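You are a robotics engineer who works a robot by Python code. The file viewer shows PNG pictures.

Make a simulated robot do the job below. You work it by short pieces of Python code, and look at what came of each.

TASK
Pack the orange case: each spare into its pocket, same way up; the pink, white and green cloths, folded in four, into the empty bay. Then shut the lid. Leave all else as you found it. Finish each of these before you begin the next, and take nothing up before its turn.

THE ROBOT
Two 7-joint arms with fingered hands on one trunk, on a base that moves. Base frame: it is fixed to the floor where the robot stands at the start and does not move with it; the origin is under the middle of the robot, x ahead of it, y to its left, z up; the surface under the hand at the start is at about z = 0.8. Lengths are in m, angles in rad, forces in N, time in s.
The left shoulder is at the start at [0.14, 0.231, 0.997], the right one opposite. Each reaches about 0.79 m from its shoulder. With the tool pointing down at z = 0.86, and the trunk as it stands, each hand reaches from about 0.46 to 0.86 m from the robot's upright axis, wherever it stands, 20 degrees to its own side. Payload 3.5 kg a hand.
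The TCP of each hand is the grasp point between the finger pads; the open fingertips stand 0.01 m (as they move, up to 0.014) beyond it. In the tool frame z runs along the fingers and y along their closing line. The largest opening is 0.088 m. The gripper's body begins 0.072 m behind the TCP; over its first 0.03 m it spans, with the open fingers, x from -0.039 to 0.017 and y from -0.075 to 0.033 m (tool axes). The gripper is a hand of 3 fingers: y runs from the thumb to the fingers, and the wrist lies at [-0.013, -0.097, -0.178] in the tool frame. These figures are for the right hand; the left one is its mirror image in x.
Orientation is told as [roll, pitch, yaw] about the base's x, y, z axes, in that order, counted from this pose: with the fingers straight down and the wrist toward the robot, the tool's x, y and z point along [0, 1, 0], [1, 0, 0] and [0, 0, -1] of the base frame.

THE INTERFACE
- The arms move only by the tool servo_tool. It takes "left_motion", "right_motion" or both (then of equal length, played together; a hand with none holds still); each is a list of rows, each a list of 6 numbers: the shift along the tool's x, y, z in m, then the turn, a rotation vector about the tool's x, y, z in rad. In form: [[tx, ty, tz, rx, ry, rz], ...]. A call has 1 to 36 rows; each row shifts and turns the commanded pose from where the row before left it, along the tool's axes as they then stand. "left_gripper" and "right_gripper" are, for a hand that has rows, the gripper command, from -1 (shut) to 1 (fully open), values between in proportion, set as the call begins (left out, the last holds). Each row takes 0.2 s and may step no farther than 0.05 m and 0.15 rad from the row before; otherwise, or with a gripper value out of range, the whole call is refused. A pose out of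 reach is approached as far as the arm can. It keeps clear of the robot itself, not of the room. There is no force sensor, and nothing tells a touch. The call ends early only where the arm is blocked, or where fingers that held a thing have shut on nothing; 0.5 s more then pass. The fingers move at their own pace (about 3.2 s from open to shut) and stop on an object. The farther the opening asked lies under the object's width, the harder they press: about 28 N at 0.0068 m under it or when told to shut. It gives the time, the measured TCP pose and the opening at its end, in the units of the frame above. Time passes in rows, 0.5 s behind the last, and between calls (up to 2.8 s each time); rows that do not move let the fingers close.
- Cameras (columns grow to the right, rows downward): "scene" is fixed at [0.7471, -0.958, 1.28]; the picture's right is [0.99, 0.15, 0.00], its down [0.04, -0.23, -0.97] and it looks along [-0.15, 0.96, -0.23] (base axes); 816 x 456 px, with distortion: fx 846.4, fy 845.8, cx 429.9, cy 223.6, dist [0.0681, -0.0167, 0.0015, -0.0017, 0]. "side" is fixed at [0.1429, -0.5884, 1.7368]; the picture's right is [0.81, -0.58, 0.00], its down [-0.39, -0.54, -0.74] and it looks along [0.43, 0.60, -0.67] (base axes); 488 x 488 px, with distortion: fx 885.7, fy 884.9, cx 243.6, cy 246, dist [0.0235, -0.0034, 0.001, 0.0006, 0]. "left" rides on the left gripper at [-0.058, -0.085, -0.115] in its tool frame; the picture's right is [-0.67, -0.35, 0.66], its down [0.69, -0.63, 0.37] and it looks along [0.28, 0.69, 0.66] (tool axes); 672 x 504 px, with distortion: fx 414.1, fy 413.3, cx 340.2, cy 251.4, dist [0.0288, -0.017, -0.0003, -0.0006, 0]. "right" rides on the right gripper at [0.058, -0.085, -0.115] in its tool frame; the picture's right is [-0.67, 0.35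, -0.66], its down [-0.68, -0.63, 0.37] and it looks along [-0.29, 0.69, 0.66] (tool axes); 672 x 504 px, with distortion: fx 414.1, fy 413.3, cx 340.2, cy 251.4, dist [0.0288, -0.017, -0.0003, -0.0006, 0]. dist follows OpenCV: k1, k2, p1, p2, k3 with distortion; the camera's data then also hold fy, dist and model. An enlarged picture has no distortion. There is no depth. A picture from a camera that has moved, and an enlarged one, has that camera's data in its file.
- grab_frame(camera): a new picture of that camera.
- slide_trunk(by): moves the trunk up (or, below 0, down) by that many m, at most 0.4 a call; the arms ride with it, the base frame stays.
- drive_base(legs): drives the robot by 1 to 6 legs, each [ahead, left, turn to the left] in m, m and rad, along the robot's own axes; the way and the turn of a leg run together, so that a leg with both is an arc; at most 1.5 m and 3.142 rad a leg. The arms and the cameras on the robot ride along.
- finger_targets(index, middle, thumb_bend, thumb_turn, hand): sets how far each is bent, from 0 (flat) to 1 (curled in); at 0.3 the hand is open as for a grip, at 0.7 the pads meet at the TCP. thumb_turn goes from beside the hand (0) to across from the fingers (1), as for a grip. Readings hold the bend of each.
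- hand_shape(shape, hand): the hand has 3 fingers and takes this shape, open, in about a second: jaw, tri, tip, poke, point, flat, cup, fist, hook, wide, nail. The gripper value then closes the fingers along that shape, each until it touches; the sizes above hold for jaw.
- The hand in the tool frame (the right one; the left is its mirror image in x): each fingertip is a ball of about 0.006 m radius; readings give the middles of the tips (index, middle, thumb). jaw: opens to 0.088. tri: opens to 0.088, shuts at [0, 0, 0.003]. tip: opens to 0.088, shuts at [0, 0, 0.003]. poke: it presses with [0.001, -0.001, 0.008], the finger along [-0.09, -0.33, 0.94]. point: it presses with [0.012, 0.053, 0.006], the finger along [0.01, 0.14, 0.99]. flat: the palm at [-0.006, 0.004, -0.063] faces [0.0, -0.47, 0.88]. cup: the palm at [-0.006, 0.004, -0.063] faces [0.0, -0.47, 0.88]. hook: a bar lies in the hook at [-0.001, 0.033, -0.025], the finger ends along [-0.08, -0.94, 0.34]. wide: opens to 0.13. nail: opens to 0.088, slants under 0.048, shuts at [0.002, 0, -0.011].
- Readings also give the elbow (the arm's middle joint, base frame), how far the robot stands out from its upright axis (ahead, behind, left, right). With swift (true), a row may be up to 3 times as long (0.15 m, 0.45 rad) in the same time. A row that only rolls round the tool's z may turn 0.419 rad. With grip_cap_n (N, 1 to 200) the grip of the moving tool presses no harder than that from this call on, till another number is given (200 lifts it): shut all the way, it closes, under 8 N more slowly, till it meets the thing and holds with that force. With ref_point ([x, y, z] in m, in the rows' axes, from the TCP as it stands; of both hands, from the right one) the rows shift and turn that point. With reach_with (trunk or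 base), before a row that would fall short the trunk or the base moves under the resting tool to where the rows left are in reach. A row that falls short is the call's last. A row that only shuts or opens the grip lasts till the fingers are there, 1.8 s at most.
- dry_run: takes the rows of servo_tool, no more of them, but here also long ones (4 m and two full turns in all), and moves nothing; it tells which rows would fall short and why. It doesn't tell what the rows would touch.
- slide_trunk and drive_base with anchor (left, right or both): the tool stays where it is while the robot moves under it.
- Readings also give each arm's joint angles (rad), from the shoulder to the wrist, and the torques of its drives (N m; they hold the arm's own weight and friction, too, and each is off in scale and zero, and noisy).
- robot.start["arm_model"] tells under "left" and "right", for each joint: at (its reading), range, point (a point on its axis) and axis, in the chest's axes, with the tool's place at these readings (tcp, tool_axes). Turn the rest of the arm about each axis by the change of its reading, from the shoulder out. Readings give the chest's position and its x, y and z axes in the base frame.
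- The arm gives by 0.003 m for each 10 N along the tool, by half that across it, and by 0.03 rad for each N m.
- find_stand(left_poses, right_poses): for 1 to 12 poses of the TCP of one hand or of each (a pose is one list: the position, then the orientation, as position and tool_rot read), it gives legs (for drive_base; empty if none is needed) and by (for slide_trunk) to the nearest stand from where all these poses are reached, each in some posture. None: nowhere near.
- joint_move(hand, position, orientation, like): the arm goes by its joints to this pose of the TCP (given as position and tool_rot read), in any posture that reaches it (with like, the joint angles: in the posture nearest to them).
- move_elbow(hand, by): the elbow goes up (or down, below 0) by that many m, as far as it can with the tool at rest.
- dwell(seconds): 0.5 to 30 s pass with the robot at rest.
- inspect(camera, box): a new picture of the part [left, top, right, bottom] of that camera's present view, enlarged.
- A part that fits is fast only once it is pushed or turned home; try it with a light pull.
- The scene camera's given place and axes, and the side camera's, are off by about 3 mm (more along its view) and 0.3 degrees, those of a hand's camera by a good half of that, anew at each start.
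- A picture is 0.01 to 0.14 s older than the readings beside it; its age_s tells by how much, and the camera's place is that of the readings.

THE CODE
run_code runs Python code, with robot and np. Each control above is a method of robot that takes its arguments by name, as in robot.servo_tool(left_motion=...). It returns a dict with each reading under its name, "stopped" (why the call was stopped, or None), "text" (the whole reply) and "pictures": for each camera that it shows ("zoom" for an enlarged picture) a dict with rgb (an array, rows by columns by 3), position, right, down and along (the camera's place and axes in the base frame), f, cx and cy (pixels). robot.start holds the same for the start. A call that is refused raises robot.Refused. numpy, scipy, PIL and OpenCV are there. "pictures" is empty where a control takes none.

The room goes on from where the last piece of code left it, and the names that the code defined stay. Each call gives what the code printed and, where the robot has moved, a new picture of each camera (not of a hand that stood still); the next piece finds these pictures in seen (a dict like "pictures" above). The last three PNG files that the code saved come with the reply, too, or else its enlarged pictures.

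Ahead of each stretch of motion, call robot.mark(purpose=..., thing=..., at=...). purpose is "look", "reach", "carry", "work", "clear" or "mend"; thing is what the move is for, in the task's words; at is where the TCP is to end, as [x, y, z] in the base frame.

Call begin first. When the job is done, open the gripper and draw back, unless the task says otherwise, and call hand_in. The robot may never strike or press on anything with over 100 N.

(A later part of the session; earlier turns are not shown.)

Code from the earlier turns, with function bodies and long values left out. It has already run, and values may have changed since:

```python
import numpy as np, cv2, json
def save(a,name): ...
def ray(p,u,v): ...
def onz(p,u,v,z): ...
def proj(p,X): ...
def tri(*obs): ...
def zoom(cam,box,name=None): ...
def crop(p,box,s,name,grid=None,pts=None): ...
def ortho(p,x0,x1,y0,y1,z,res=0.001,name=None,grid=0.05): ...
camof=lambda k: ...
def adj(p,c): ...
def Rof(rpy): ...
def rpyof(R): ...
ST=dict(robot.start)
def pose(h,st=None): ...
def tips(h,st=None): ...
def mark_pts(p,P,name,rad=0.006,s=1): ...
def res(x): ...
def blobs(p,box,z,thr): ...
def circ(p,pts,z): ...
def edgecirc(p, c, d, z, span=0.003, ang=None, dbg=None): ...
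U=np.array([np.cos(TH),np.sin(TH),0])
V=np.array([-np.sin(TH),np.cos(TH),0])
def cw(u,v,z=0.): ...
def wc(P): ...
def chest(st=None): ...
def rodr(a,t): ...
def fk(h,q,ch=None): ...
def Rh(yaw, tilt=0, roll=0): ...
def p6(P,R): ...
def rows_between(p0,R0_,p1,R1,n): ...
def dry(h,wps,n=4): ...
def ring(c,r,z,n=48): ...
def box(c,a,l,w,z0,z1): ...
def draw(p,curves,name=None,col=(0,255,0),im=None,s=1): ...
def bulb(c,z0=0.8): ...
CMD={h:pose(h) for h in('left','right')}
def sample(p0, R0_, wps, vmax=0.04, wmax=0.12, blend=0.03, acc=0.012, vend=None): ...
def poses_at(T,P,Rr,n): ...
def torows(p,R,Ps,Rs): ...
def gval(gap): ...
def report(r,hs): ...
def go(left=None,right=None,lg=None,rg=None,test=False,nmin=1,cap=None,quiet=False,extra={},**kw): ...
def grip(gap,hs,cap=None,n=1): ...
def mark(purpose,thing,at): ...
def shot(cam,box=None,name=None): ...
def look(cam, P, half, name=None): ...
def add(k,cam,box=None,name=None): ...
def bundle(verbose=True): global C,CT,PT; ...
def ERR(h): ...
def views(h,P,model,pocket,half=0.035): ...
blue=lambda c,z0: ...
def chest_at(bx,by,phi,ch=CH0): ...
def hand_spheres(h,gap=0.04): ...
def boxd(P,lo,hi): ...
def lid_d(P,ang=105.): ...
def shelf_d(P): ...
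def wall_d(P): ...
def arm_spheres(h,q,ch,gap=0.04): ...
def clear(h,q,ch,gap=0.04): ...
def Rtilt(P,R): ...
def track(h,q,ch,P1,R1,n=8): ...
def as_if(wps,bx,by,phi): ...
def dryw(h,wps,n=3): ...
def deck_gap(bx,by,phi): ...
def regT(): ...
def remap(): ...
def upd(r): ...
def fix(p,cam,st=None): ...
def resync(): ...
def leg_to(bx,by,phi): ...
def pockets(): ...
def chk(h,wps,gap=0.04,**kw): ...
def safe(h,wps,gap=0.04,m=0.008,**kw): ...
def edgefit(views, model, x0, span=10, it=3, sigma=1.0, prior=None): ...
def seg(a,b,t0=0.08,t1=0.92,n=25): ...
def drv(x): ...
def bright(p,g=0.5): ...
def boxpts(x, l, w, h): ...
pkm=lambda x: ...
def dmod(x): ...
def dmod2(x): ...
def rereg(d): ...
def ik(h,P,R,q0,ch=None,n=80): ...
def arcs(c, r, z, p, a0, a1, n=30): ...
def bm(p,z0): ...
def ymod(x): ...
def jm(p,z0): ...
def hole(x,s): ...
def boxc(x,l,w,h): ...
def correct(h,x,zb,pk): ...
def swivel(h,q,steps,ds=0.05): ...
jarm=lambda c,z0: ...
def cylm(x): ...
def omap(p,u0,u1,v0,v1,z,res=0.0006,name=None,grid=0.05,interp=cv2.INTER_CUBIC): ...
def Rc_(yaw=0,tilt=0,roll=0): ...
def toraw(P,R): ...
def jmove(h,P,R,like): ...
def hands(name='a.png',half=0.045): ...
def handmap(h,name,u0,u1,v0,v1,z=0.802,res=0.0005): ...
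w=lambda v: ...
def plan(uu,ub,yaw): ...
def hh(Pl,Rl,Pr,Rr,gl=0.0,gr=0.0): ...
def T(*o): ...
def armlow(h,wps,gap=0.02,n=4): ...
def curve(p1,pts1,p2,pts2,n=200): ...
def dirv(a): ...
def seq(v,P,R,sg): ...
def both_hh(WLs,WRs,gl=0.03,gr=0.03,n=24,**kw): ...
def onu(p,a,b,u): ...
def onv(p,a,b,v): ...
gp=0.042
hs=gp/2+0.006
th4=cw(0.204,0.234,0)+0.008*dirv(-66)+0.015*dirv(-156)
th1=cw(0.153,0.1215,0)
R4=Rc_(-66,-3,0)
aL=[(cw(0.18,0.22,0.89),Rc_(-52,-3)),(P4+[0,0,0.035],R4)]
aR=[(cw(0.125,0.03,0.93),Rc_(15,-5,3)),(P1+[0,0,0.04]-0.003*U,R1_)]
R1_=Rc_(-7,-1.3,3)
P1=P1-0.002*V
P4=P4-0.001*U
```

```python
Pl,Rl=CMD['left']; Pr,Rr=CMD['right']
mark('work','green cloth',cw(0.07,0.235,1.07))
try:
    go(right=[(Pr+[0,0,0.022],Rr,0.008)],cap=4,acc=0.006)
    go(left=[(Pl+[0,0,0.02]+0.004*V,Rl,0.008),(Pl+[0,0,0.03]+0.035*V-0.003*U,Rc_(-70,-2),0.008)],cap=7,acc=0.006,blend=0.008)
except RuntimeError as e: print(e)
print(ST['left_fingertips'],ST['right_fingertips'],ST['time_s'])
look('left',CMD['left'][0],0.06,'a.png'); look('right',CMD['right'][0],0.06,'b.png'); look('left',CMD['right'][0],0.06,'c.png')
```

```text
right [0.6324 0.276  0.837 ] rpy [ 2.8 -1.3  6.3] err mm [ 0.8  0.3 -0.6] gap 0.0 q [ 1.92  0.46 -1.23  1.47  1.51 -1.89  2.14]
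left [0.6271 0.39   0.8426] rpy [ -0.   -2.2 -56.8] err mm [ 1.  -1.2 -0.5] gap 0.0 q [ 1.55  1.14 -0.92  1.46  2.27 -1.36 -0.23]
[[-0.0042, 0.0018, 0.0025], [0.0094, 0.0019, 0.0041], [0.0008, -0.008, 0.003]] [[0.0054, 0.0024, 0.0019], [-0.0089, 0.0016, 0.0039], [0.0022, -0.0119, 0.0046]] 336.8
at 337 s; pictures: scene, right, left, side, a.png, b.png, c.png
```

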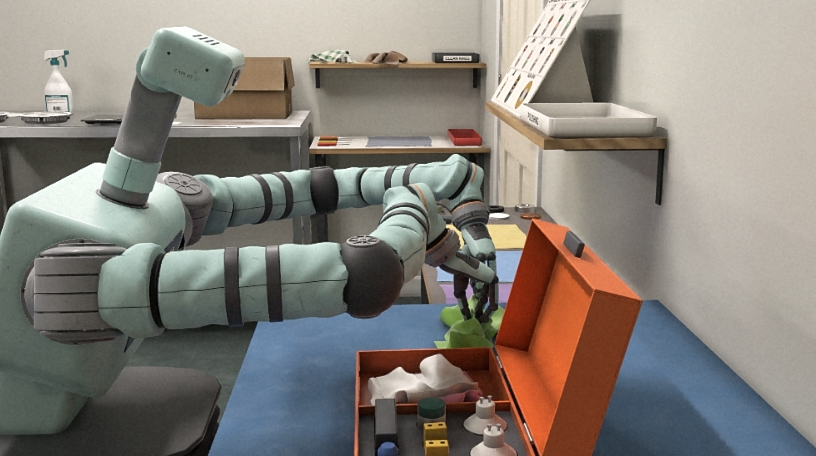

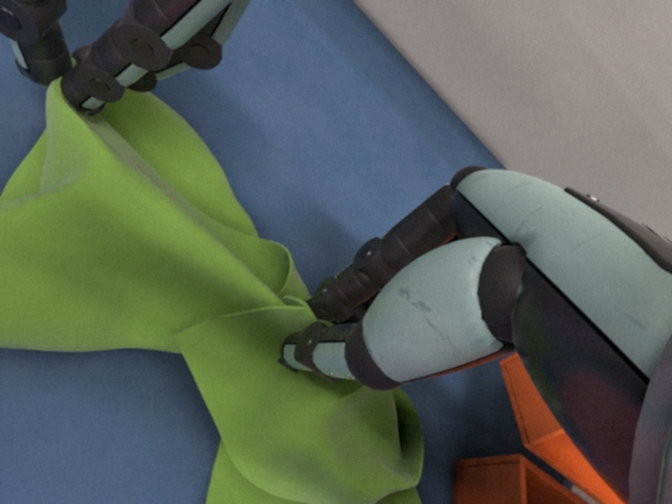

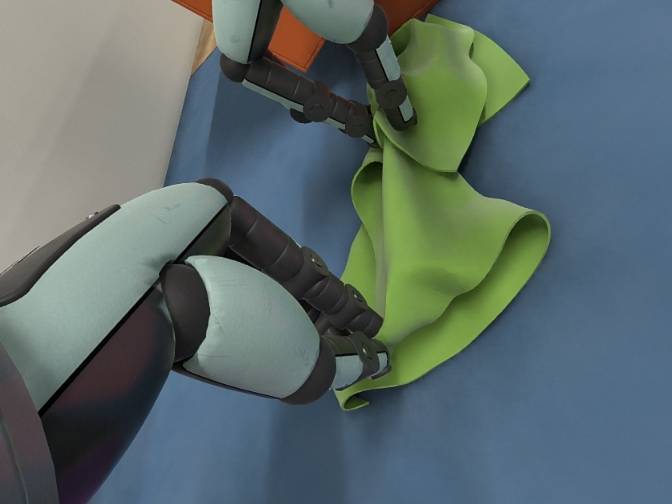

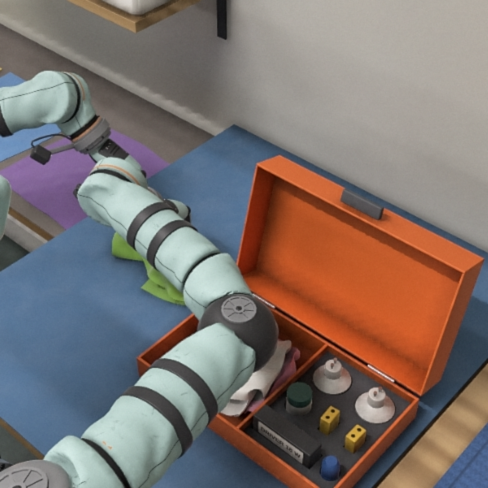

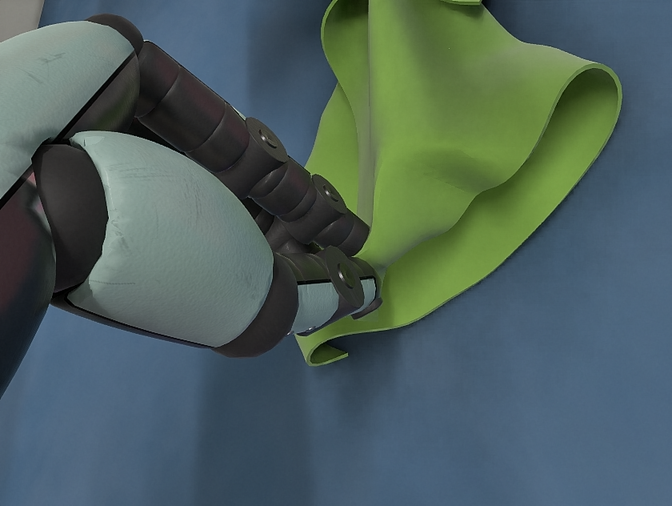

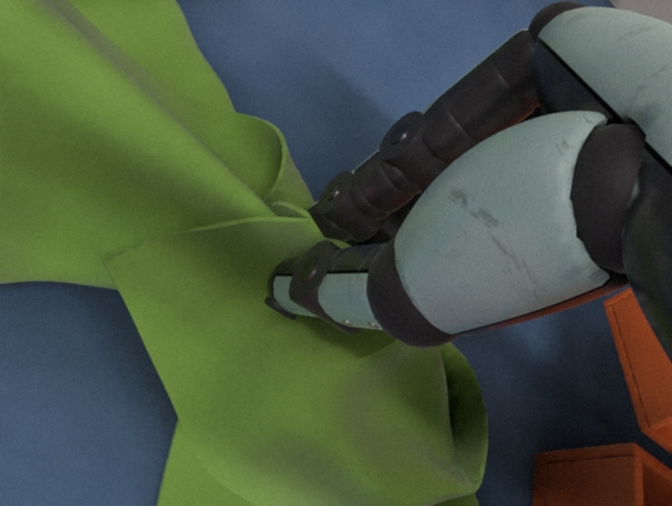

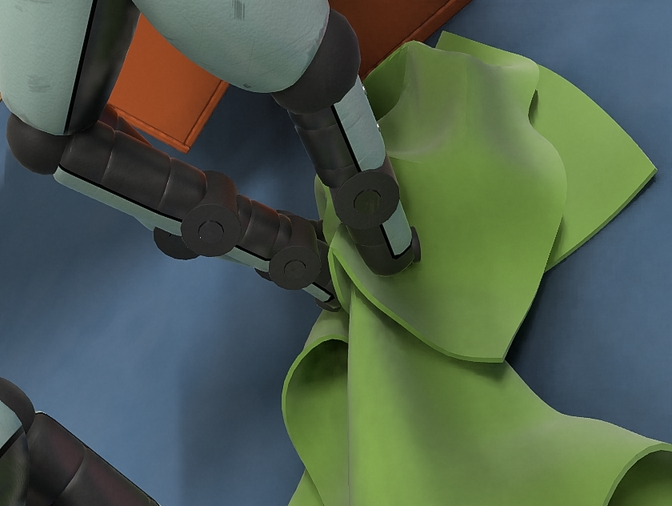

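```python
look('right',CMD['left'][0]+[0,0,-0.015],0.04,'a.png'); look('scene',CMD['left'][0]+[0,0,-0.01]-0.04*V,0.05,'b.png'); look('left',CMD['right'][0],0.03,'c.png')
```

```text
at 337 s; pictures: a.png, b.png, c.png
```

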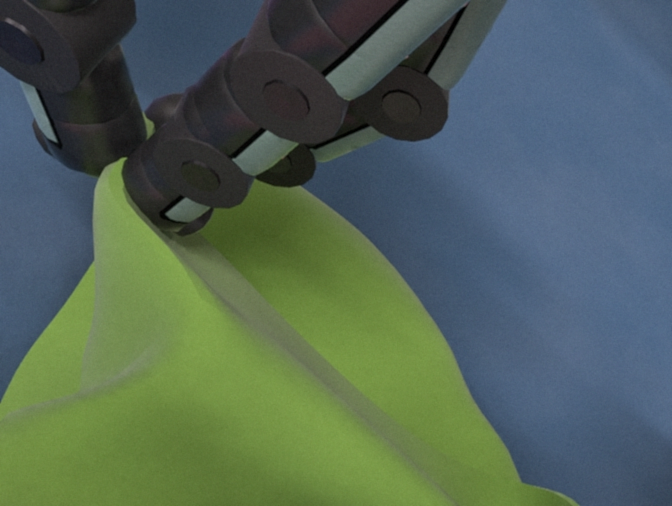

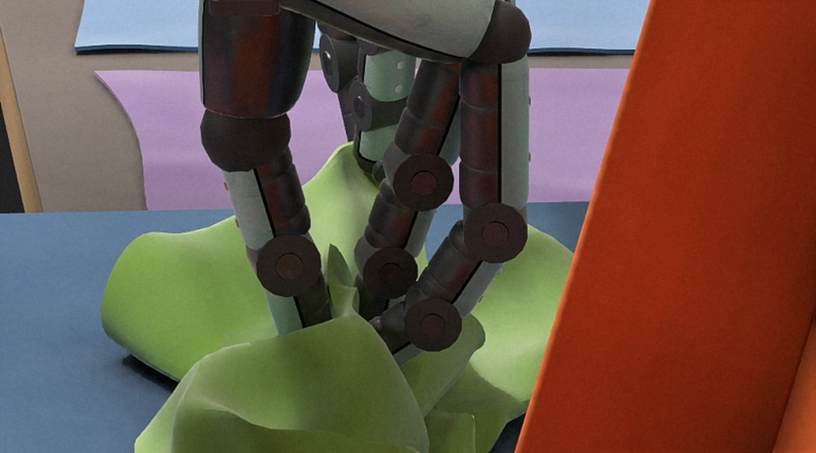

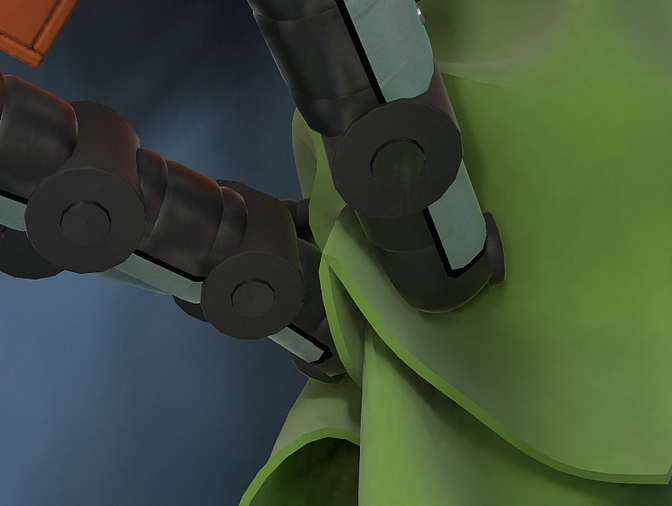

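```python
for h in ['left','right']:
    print(h,np.round(wc(pose(h)[0]),4),np.round(wc(CMD[h][0]),4),ST[h+'_finger_gap'],ST[h+'_fingertips'])
print(ST['time_s'])
a=look('left',(CMD['left'][0]+CMD['right'][0])/2+[0,0,-0.02],0.10,'a.png'); b=look('right',(CMD['left'][0]+CMD['right'][0])/2+[0,0,-0.02],0.09,'b.png'); c=look('left',CMD['left'][0],0.025,'c.png')
```

```text
left [0.2012 0.2295 0.8426] [0.2005 0.2309 0.8431] 0.0 [[-0.0042, 0.0018, 0.0025], [0.0094, 0.0019, 0.0041], [0.0008, -0.008, 0.003]]
right [0.1808 0.119  0.8375] [0.1799 0.1171 0.8376] 0.0 [[0.0054, 0.0024, 0.0019], [-0.0089, 0.0016, 0.0039], [0.0022, -0.0119, 0.0046]]
336.8
at 337 s; pictures: a.png, b.png, c.png
```

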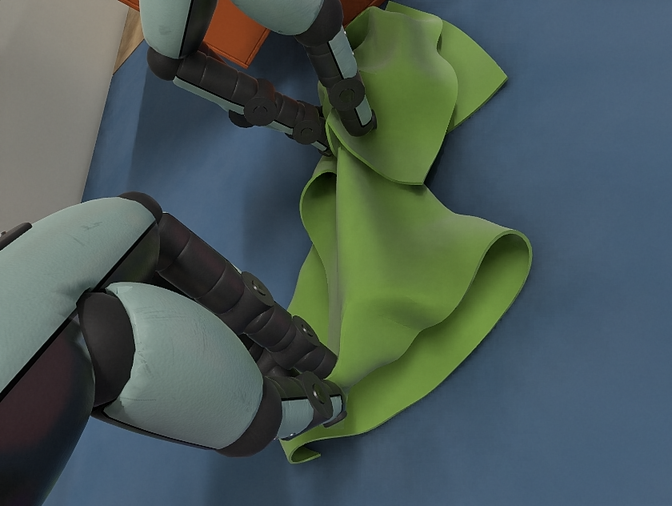

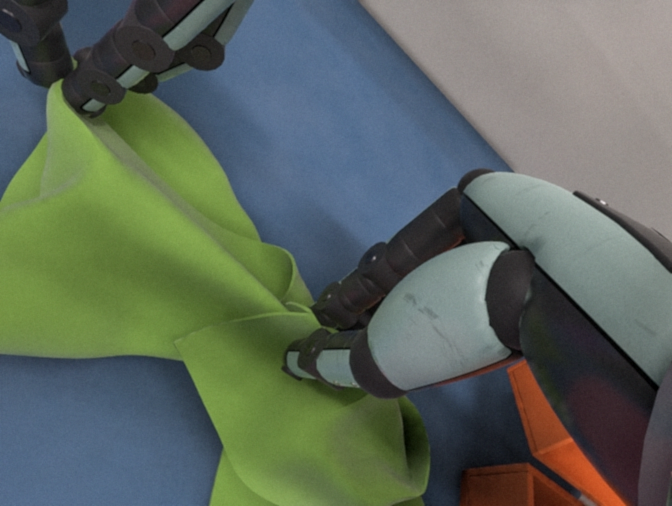

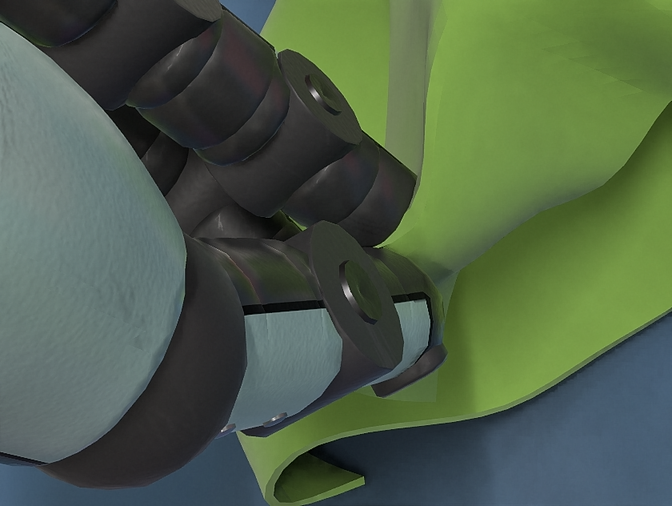

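```python
Pl,Rl=CMD['left']; Pr,Rr=CMD['right']
mark('mend','green cloth',Pr+[0,0,-0.017])
PrD=Pr.copy(); PrD[2]=0.8205; PlD=Pl-0.004*V; PlD[2]=0.828
try:
    go(left=[(PlD,Rl,0.007)],right=[(PrD,Rr,0.007)],acc=0.006)
    go(right=[(PrD,Rr)],rg=0.015,cap=15,nmin=1)
    go(left=[(PlD+0.032*V+0.006*U,Rl,0.008)],acc=0.006)
except RuntimeError as e: print(e)
print(ST['left_fingertips'],ST['right_fingertips'],ST['time_s'])
look('left',CMD['right'][0],0.05,'a.png'); look('right',CMD['right'][0],0.06,'b.png'); look('left',CMD['left'][0],0.05,'c.png')
```

```text
left [0.6277 0.3876 0.8278] rpy [  0.   -2.2 -56.7] err mm [ 0.7  0.3 -0.2] gap 0.0 q [ 1.52  1.13 -0.92  1.46  2.24 -1.33 -0.24]
right [0.6315 0.2775 0.8223] rpy [ 2.9 -1.4  6.3] err mm [-0.1  1.8  1.8] gap 0.0 q [ 1.9   0.45 -1.24  1.47  1.48 -1.87  2.14]
right [0.6321 0.2764 0.82  ] rpy [ 2.8 -1.3  6.3] err mm [ 0.5  0.7 -0.5] gap 0.0164 q [ 1.89  0.45 -1.25  1.48  1.48 -1.87  2.14]
left [0.6271 0.4197 0.8269] rpy [  0.1  -2.  -56.8] err mm [ 1.4 -0.2 -1.1] gap 0.0 q [ 1.5   1.16 -0.9   1.4   2.3  -1.38 -0.32]
[[-0.0042, 0.0018, 0.0025], [0.0098, 0.001, 0.0037], [0.0008, -0.0096, 0.0021]] [[0.0048, 0.0124, 0.0033], [-0.0094, 0.013, 0.0034], [0.0002, -0.0143, 0.002]] 340.9
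at 341 s; pictures: scene, right, left, side, a.png, b.png, c.png
```

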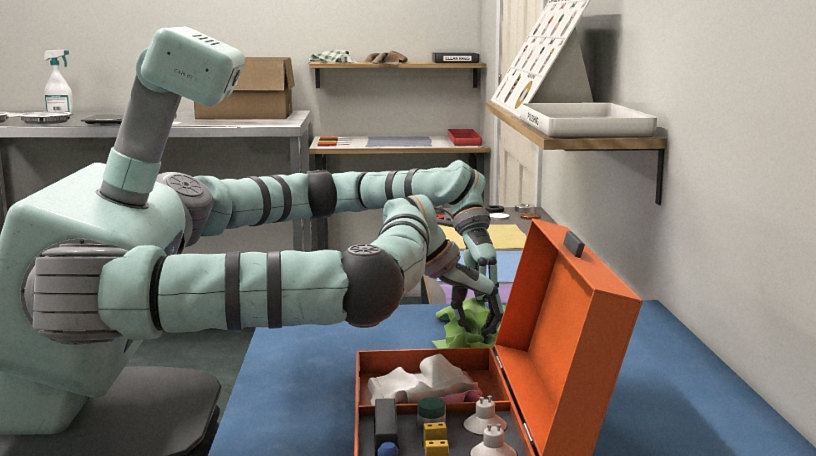

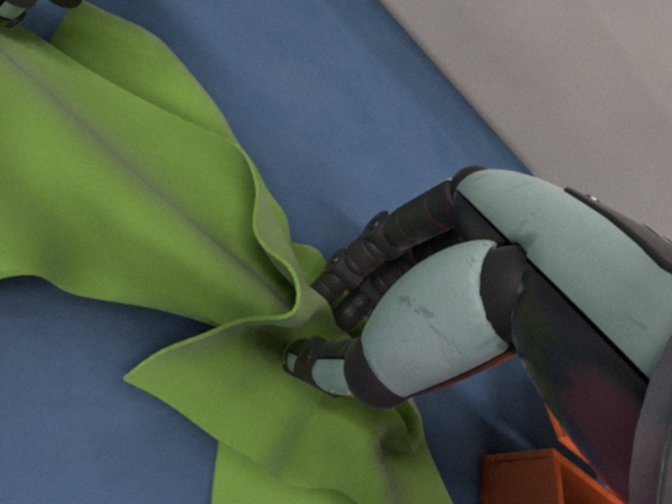

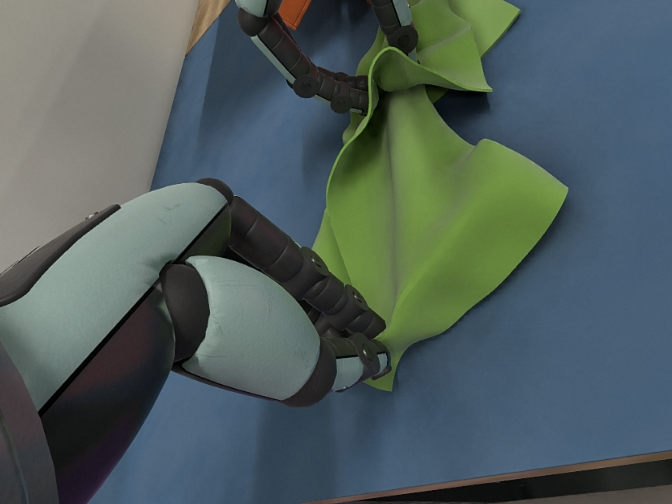

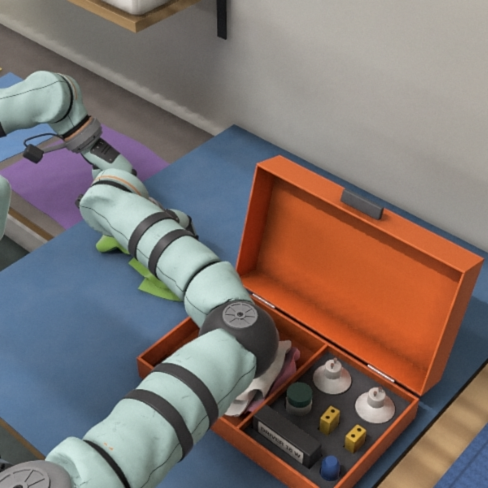

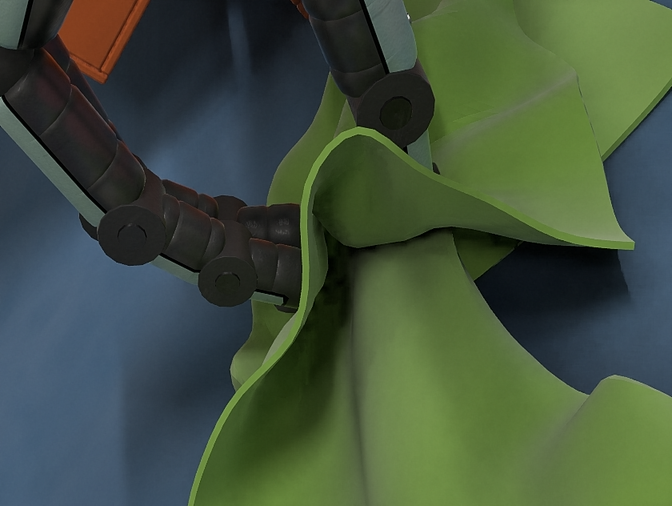

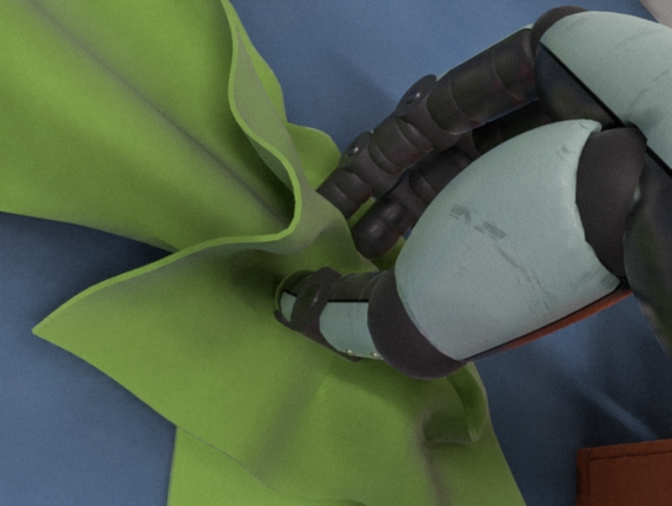

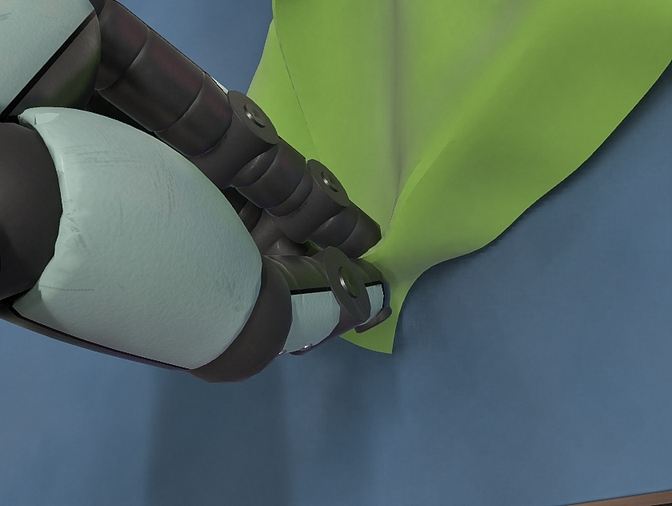

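```python
Pl,Rl=CMD['left']; Pr,Rr=CMD['right']
mark('mend','green cloth',Pr+[0,0,0.005])
try:
    go(right=[(Pr+[0,0,0.005]+0.003*V,Rr,0.004)],nmin=1)
    grip(0,'right',cap=7)
    print(ST['right_fingertips'])
    mark('work','green cloth',cw(0.07,0.25,1.07))
    L1=[(cw(0.195,0.262,0.875),Rc_(-72,-3),0.014)]
    R1=[(cw(0.172,0.115,0.875),Rc_(12,-3,2),0.014)]
    go(left=L1,right=R1,acc=0.006)
except RuntimeError as e: print(e)
print(ST['left_fingertips'],ST['right_fingertips'],ST['time_s'])
look('left',CMD['right'][0],0.06,'a.png'); look('right',CMD['right'][0],0.07,'b.png'); look('left',CMD['left'][0],0.05,'c.png')
```

```text
right [0.6322 0.2792 0.8245] rpy [ 2.8 -1.3  6.3] err mm [ 1.3  0.5 -1. ] gap 0.0158 q [ 1.9   0.44 -1.24  1.46  1.48 -1.87  2.14]
right [0.6322 0.2792 0.8246] rpy [ 2.8 -1.3  6.3] err mm [ 1.3  0.5 -0.9] gap 0.0 q [ 1.9   0.44 -1.24  1.46  1.48 -1.87  2.14]
  tips [[0.0048, -0.0006, 0.0036], [-0.009, 0.0026, 0.0051], [-0.0012, -0.0099, 0.0045]]
[[0.0048, -0.0006, 0.0036], [-0.009, 0.0026, 0.0051], [-0.0012, -0.0099, 0.0045]]
left [0.6151 0.4201 0.8744] rpy [  0.1  -2.9 -58.7] err mm [ 1.4 -0.2 -0.6] gap 0.0 q [ 1.58  1.22 -0.9   1.44  2.4  -1.46 -0.29]
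right [0.6252 0.2723 0.8748] rpy [ 2.  -2.9 24.7] err mm [ 0.8  0.4 -0.2] gap 0.0 q [ 1.91  0.56 -1.13  1.58  1.5  -1.75  1.77]
[[-0.0038, 0.0006, 0.0027], [0.0098, 0.001, 0.0037], [0.0008, -0.0096, 0.0021]] [[0.0053, 0.0023, 0.0032], [-0.0099, 0.0019, 0.0047], [-0.0009, -0.0084, 0.005]] 345.7
at 346 s; pictures: scene, right, left, side, a.png, b.png, c.png
```

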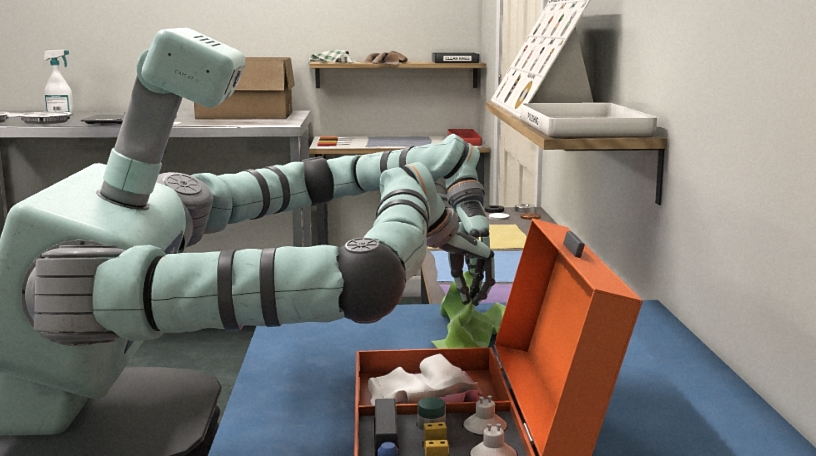

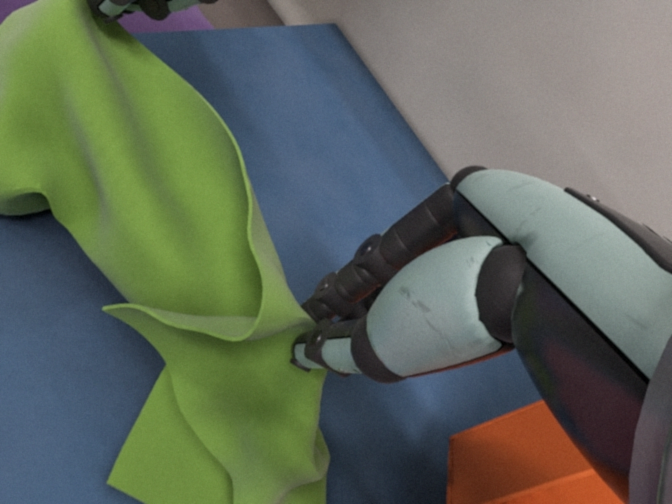

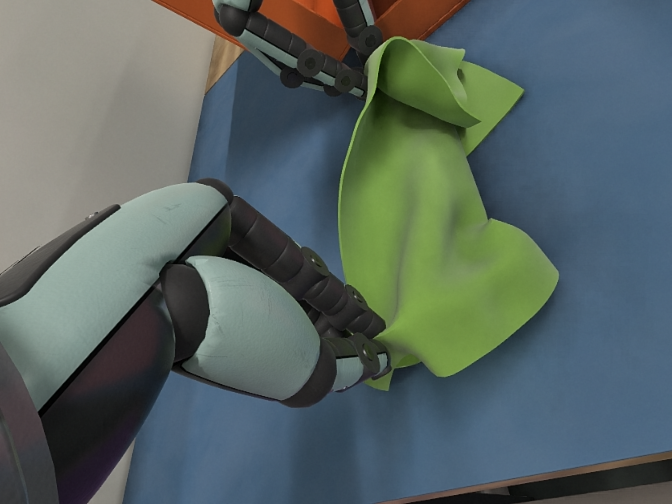

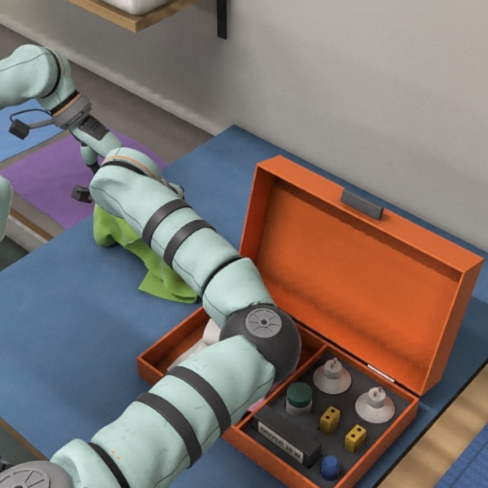

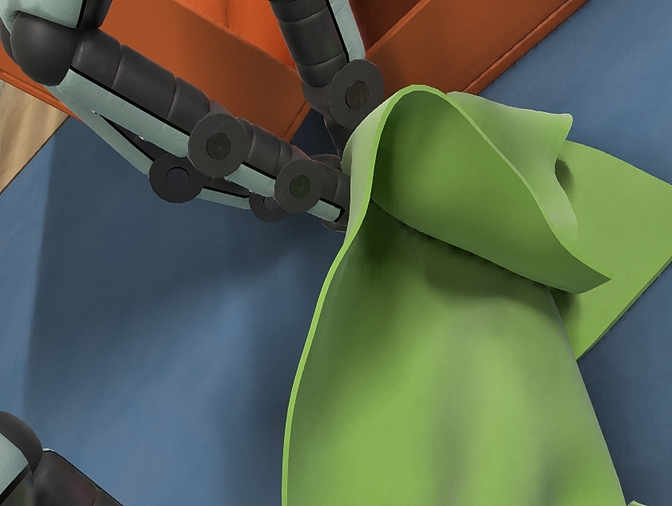

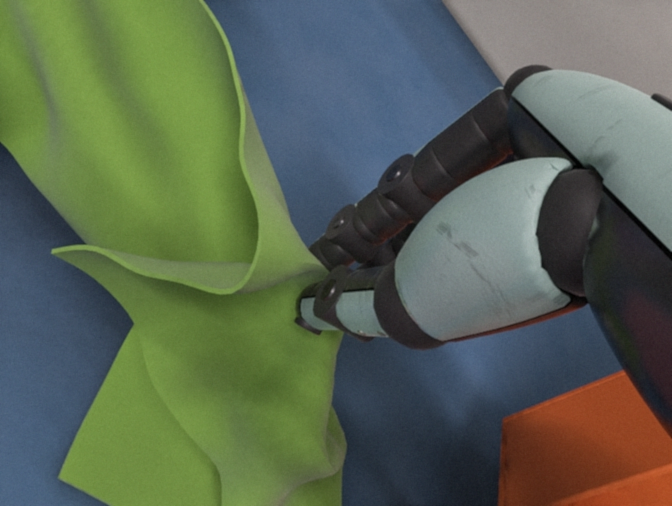

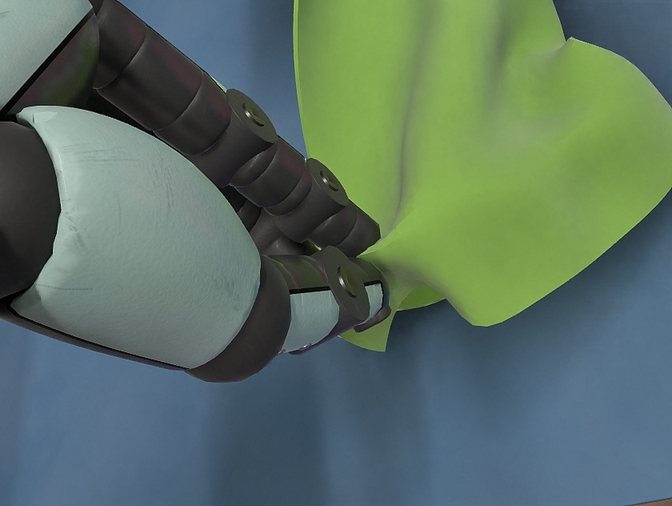

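```python
L1=[(cw(0.15,0.256,0.96),Rc_(-74,-5),0.022),(cw(0.055,0.25,1.072),Rc_(-72,-10,4),0.024)]
R1=[(cw(0.135,0.108,0.95),Rc_(42,-5),0.022),(cw(0.055,0.103,1.056),Rc_(76,-10,-4),0.024)]
chk('left',[w[:2] for w in L1]); chk('right',[w[:2] for w in R1]); m=both_hh([w[:2] for w in L1],[w[:2] for w in R1],0,0); print(min(m))
t=go(left=L1,right=R1,test=True)['text']; print(t[:200])
assert 'every row is in reach' in t and min(m)>0.02
mark('work','green cloth',L1[-1][0])
go(left=L1,right=R1,blend=0.04,acc=0.006,wmax=0.11)
G4=look('side',cw(0.06,0.16,0.94),0.17,'a.png')
S4=look('scene',cw(0.06,0.16,0.94),0.17,'b.png')
```

```text
left lid (np.float64(0.216), 'sphere', 2, 'row', 0) shelf 0.112 lowest arm 0.937 ikerr 0.000 [ 1.64  1.45 -0.41  1.8   2.67 -1.75  0.25]
right lid (np.float64(0.091), 'sphere', 12, 'row', 0) shelf 0.244 lowest arm 0.939 ikerr 0.000 [ 1.98  0.77 -0.71  1.73  2.14 -1.61  0.63]
0.069
18 rows: every row is in reach
every row is in reach
left fingertips at the last pose, as now bent (base frame): [[0.481, 0.37, 1.068], [0.493, 0.377, 1.068], [0.48, 0.381, 1.067]]
right fingertips at the last pose, as now bent (ba
left [0.4814 0.3768 1.0718] rpy [  3.9 -10.1 -59.3] err mm [ 1.4 -0.3 -0.2] gap 0.0 q [ 1.85  1.58 -0.75  1.83  2.71 -1.56  0.09]
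right [0.5138 0.2342 1.0557] rpy [-4.  -9.7 88.7] err mm [ 0.7  0.3 -0.3] gap 0.0 q [ 1.98  0.74 -0.69  1.73  2.12 -1.65  0.66]
at 351 s; pictures: scene, right, left, side, a.png, b.png
```

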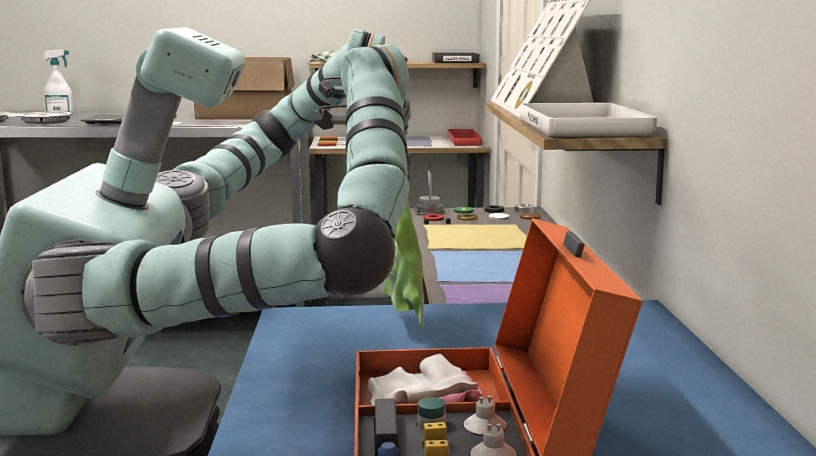

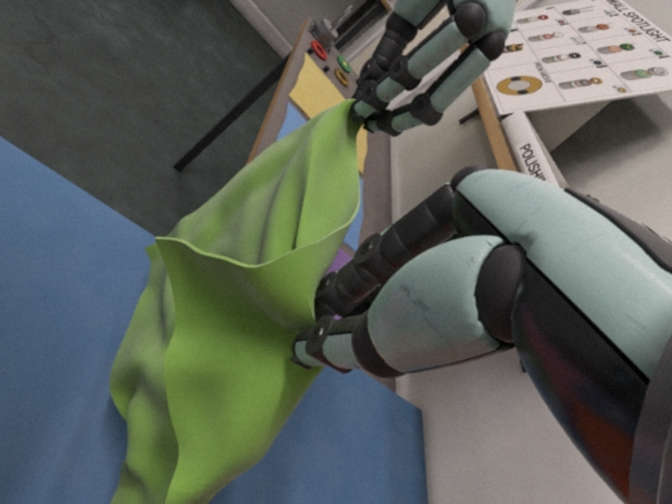

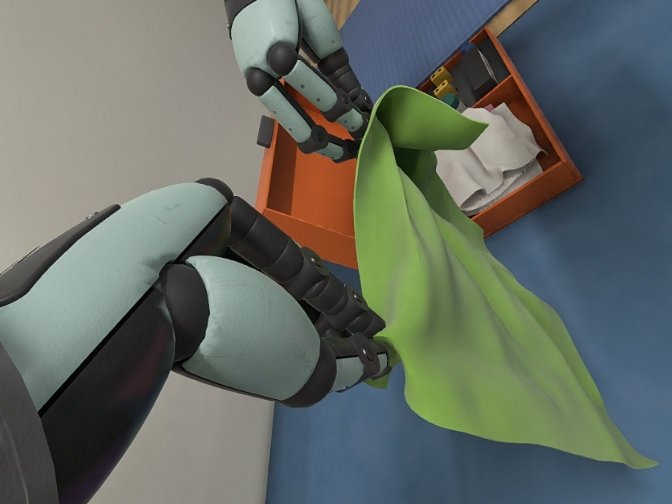

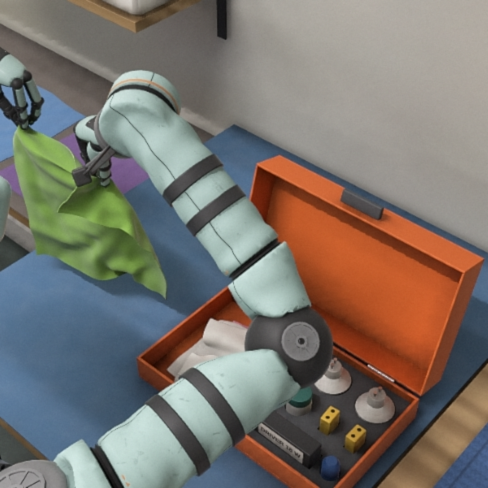

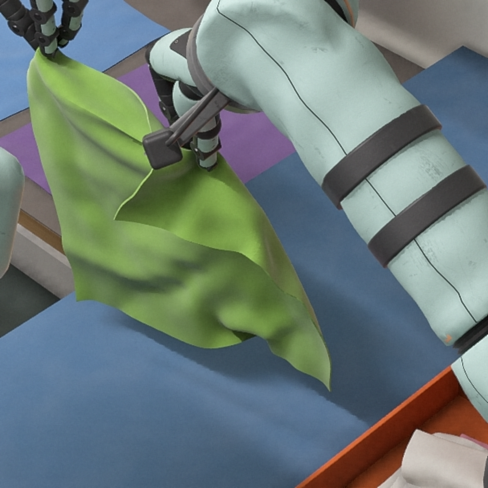

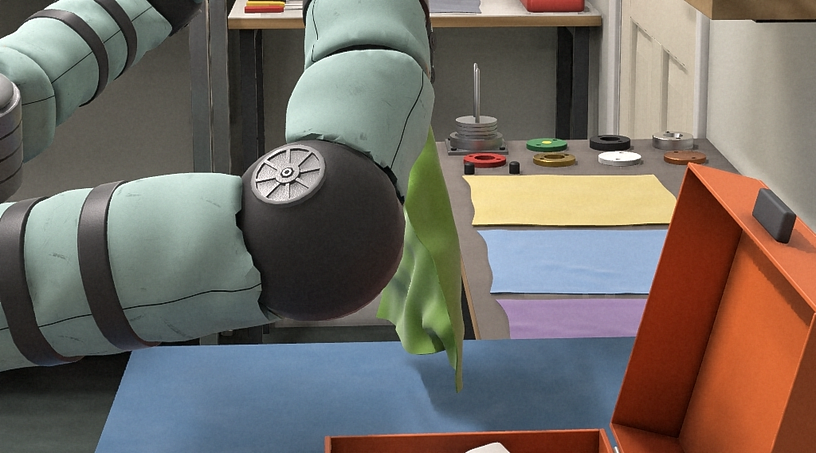

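```python
pL=seen['left']; pR=seen['right']
print('right bottom',T((G4,330,391),(S4,459,395)))
print('left bottom',T((G4,76,301),(S4,378,317)),T((pL,657,465),(S4,378,317)))
print('mid',T((G4,205,348),(S4,410,353)))
print('C1',T((pL,489,125),(pR,156,238)))
```

```text
right bottom (array([0.0915, 0.0384, 0.8515]), array([0.0011, 0.0011]))
left bottom (array([0.04  , 0.2602, 0.8384]), array([0.0015, 0.0015])) (array([0.0403, 0.2577, 0.8385]), array([0.0015, 0.0015]))
mid (array([0.0622, 0.1383, 0.8495]), array([0.0024, 0.0024]))
C1 (array([8.0000e-04, 1.2340e-01, 1.0193e+00]), array([0.0006, 0.0006]))
at 351 s; pictures: none, as the robot has not moved
```

```python
L1=[(cw(0.088,0.25,1.04),Rc_(-70,-9,3),0.016),(cw(0.15,0.252,1.012),Rc_(-62,-8),0.022),(cw(0.212,0.253,0.945),Rc_(-52,-6),0.022),(cw(0.262,0.254,0.872),Rc_(-42,-4),0.018)]
R1=[(cw(0.05,0.11,1.01),Rc_(72,-9,-3),0.016),(cw(0.112,0.111,0.984),Rc_(62,-8),0.022),(cw(0.175,0.112,0.925),Rc_(48,-6),0.022),(cw(0.225,0.113,0.86),Rc_(34,-4),0.018)]
chk('left',[w[:2] for w in L1]); chk('right',[w[:2] for w in R1]); m=both_hh([w[:2] for w in L1],[w[:2] for w in R1],0,0); print(min(m))
t=go(left=L1,right=R1,test=True)['text']; print(t[:100])
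assert 'every row is in reach' in t and min(m)>0.02 and safe('right',[w[:2] for w in R1],m=0.015) is not False
mark('work','green cloth',L1[-1][0])
go(left=L1,right=R1,blend=0.02,acc=0.006)
G4=look('side',cw(0.15,0.16,0.83),0.17,'a.png')
handmap('left','b.png',0.03,0.3,0.0,0.32,z=0.803,res=0.0005)
handmap('right','c.png',0.03,0.3,0.0,0.32,z=0.803,res=0.0005)
```

```text
left lid (np.float64(0.212), 'sphere', 2, 'row', 5) shelf 0.093 lowest arm 0.915 ikerr 0.000 [ 1.52  1.06 -0.72  1.36  1.89 -1.39  0.24]
right lid (np.float64(0.048), 'sphere', 14, 'row', 8) shelf 0.228 lowest arm 0.918 ikerr 0.000 [ 1.78  0.53 -0.98  1.36  1.44 -1.43  1.  ]
0.068
16 rows: every row is in reach
every row is in reach
left fingertips at the last pose, as now bent (base frame): [[0.684, 0.419, 0.
right lid (np.float64(0.048), 'sphere', 14, 'row', 8) shelf 0.228 lowest arm 0.918 ikerr 0.000 [ 1.78  0.53 -0.98  1.36  1.44 -1.43  1.  ]
10 rows: every row is in reach
left [0.6822 0.4273 0.8707] rpy [ -0.2  -3.9 -29. ] err mm [ 1.4 -0.2 -1.3] gap 0.0 q [ 1.68  1.16 -1.03  1.38  2.   -1.2   0.18]
right [0.678  0.2826 0.8597] rpy [-0.1 -3.9 47.2] err mm [ 1.5  0.8 -0.3] gap 0.0 q [ 1.78  0.52 -0.96  1.35  1.43 -1.45  1.  ]
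at 356 s; pictures: scene, right, left, side, a.png, b.png, c.png
```

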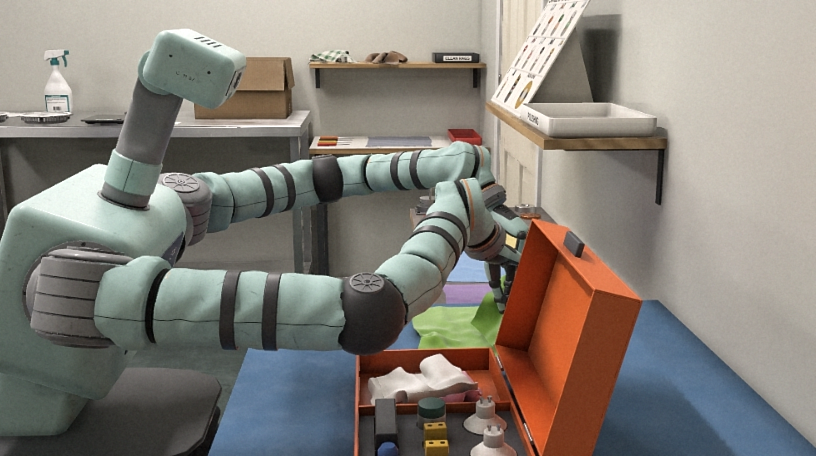

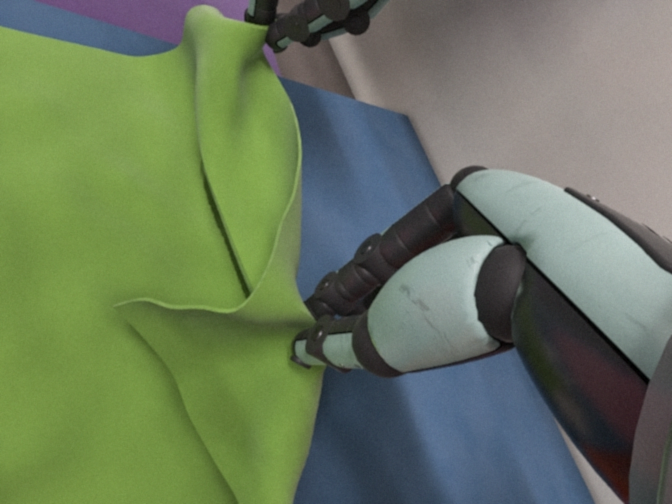

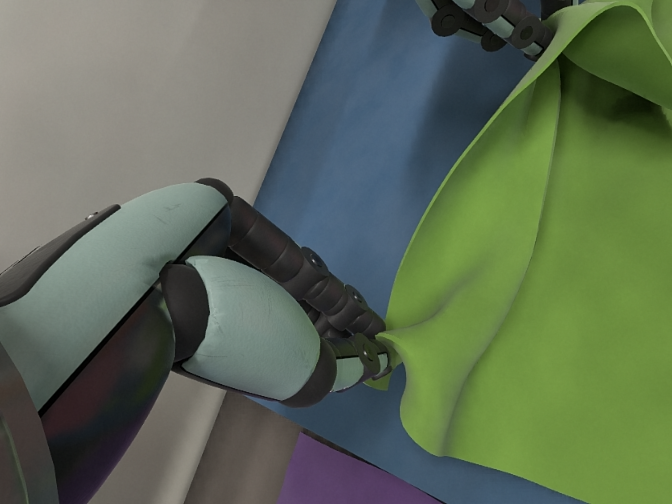

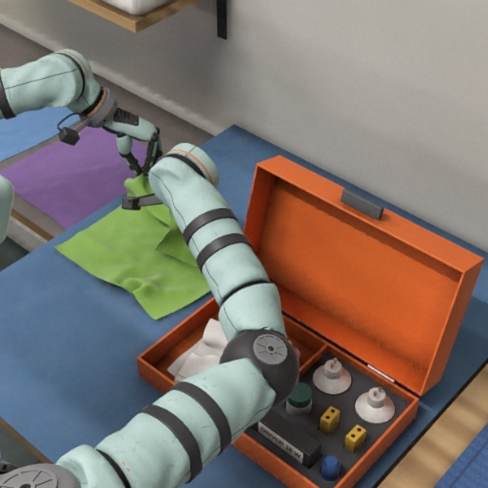

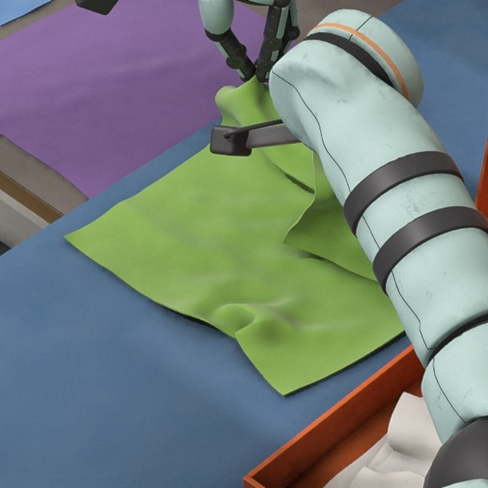

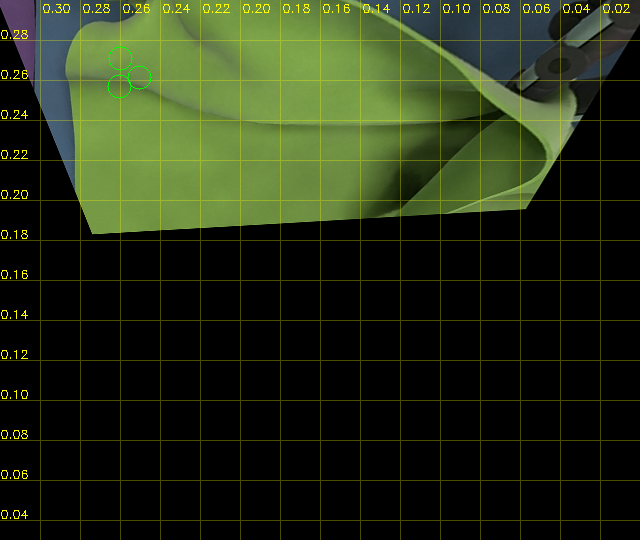

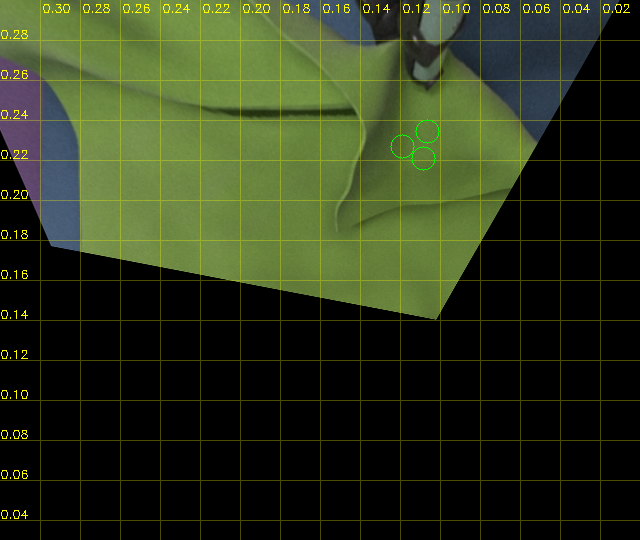

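```python
omap(G4,0.02,0.24,0.0,0.32,0.802,res=0.0004,name='a.png',grid=0.02)
for a in [(64,237),(282,396),(110,268),(160,303),(260,368),(240,342),(340,367),(400,336),(130,197),(190,160)]: print(a,np.round(wc(onz(G4,*a,0.802)),4))
```

```text
(64, 237) [0.0892 0.2885 0.802 ]
(282, 396) [0.0834 0.0584 0.802 ]
(110, 268) [0.0897 0.2386 0.802 ]
(160, 303) [0.0892 0.1853 0.802 ]
(260, 368) [0.0916 0.0879 0.802 ]
(240, 342) [0.0997 0.1158 0.802 ]
(340, 367) [0.1278 0.0483 0.802 ]
(400, 336) [0.1758 0.038  0.802 ]
(130, 197) [0.1499 0.2862 0.802 ]
(190, 160) [0.208  0.2845 0.802 ]
at 356 s; pictures: a.png
```

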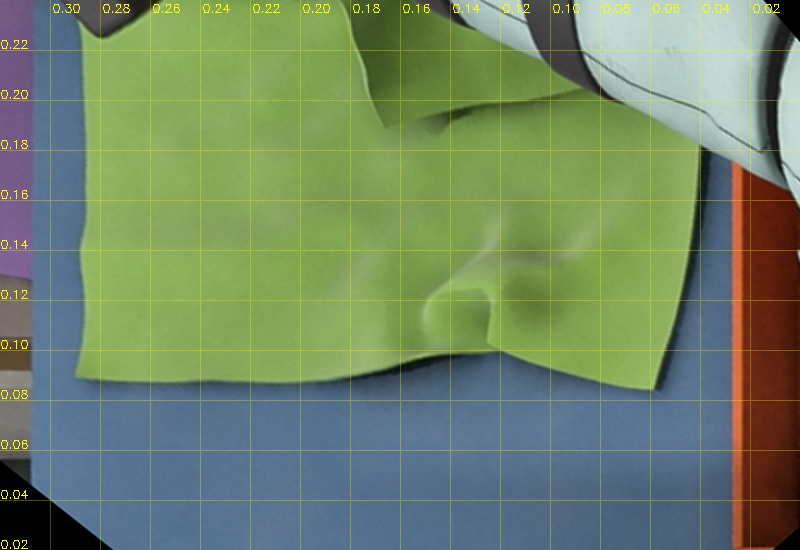

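```python
Pl,Rl=CMD['left']; Pr,Rr=CMD['right']
gp=0.040; hs=gp/2+0.006
RLc=Rc_(-2,-1.3); RRc=Rc_(-12,-1.3)
PLc=cw(0.101,0.268,0.8108)+hs*dirv(-2); PRc=cw(0.100,0.070,0.8108)+hs*dirv(-12)
L1=[(Pl+[0,0,0.03]-0.004*U,Rl,0.015),(cw(0.18,0.265,0.895),Rc_(-18,-3),0.03),(PLc+[0,0,0.035],RLc,0.02)]
R1=[(Pr+[0,0,0.04]-0.004*U,Rr,0.015),(cw(0.16,0.08,0.895),Rc_(6,-3),0.03),(PRc+[0,0,0.035],RRc,0.02)]
chk('right',[w[:2] for w in R1]+[(PRc,RRc)]); m=both_hh([w[:2] for w in L1],[w[:2] for w in R1],gp,gp); print(min(m))
t=go(left=L1+[(PLc,RLc)],right=R1+[(PRc,RRc)],test=True)['text']; print(t[:100])
assert 'every row is in reach' in t and min(m)>0.02
mark('clear','green cloth',Pr+[0,0,0.04])
go(left=[(Pl,Rl)],right=[(Pr,Rr)],lg=0.028,rg=0.028,cap=15,nmin=1)
mark('reach','green cloth',PRc)
go(left=L1,right=R1,lg=gp,rg=gp,blend=0.02,wmax=0.13)
handmap('left','b.png',0.05,0.25,0.13,0.32,z=0.802,res=0.0003)
handmap('right','c.png',0.05,0.25,0.0,0.19,z=0.802,res=0.0003)
G4=look('side',cw(0.17,0.16,0.82),0.17,'a.png')
print([np.round(wc(t),4) for t in tips('left')],[np.round(wc(t),4) for t in tips('right')])
```

```text
right lid (np.float64(0.046), 'sphere', 6, 'row', 9) shelf 0.218 lowest arm 0.869 ikerr 0.000 [ 2.07  0.63 -1.51  1.81  1.67 -1.88  2.48]
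0.021
17 rows: every row is in reach
every row is in reach
left fingertips at the last pose, as now bent (base frame): [[0.552, 0.402, 0.
left [0.6822 0.4275 0.8711] rpy [ -0.1  -3.9 -28.9] err mm [ 1.4 -0.  -0.9] gap 0.026 q [ 1.68  1.16 -1.02  1.38  2.   -1.2   0.18]
right [0.6779 0.2825 0.86  ] rpy [-0.1 -3.9 47.2] err mm [1.4 0.7 0. ] gap 0.0251 q [ 1.78  0.52 -0.96  1.35  1.43 -1.45  1.  ]
left [0.5471 0.4097 0.8446] rpy [-0.1 -1.6 11.1] err mm [ 0.8 -0.2 -1.2] gap 0.0378 q [ 1.72  1.47 -1.21  2.18  1.51 -1.45  1.64]
right [0.592  0.2127 0.8456] rpy [ 0.  -1.5  1. ] err mm [ 1.6  0.4 -0.2] gap 0.0366 q [ 1.97  0.62 -1.29  1.79  1.74 -2.12  2.48]
[array([0.1534, 0.2605, 0.8417]), array([0.154 , 0.2761, 0.8421]), array([0.1011, 0.2673, 0.8409])] [array([0.1529, 0.0647, 0.8421]), array([0.1509, 0.0494, 0.8422]), array([0.1004, 0.0704, 0.842 ])]
at 360 s; pictures: scene, right, left, side, b.png, c.png, a.png
```

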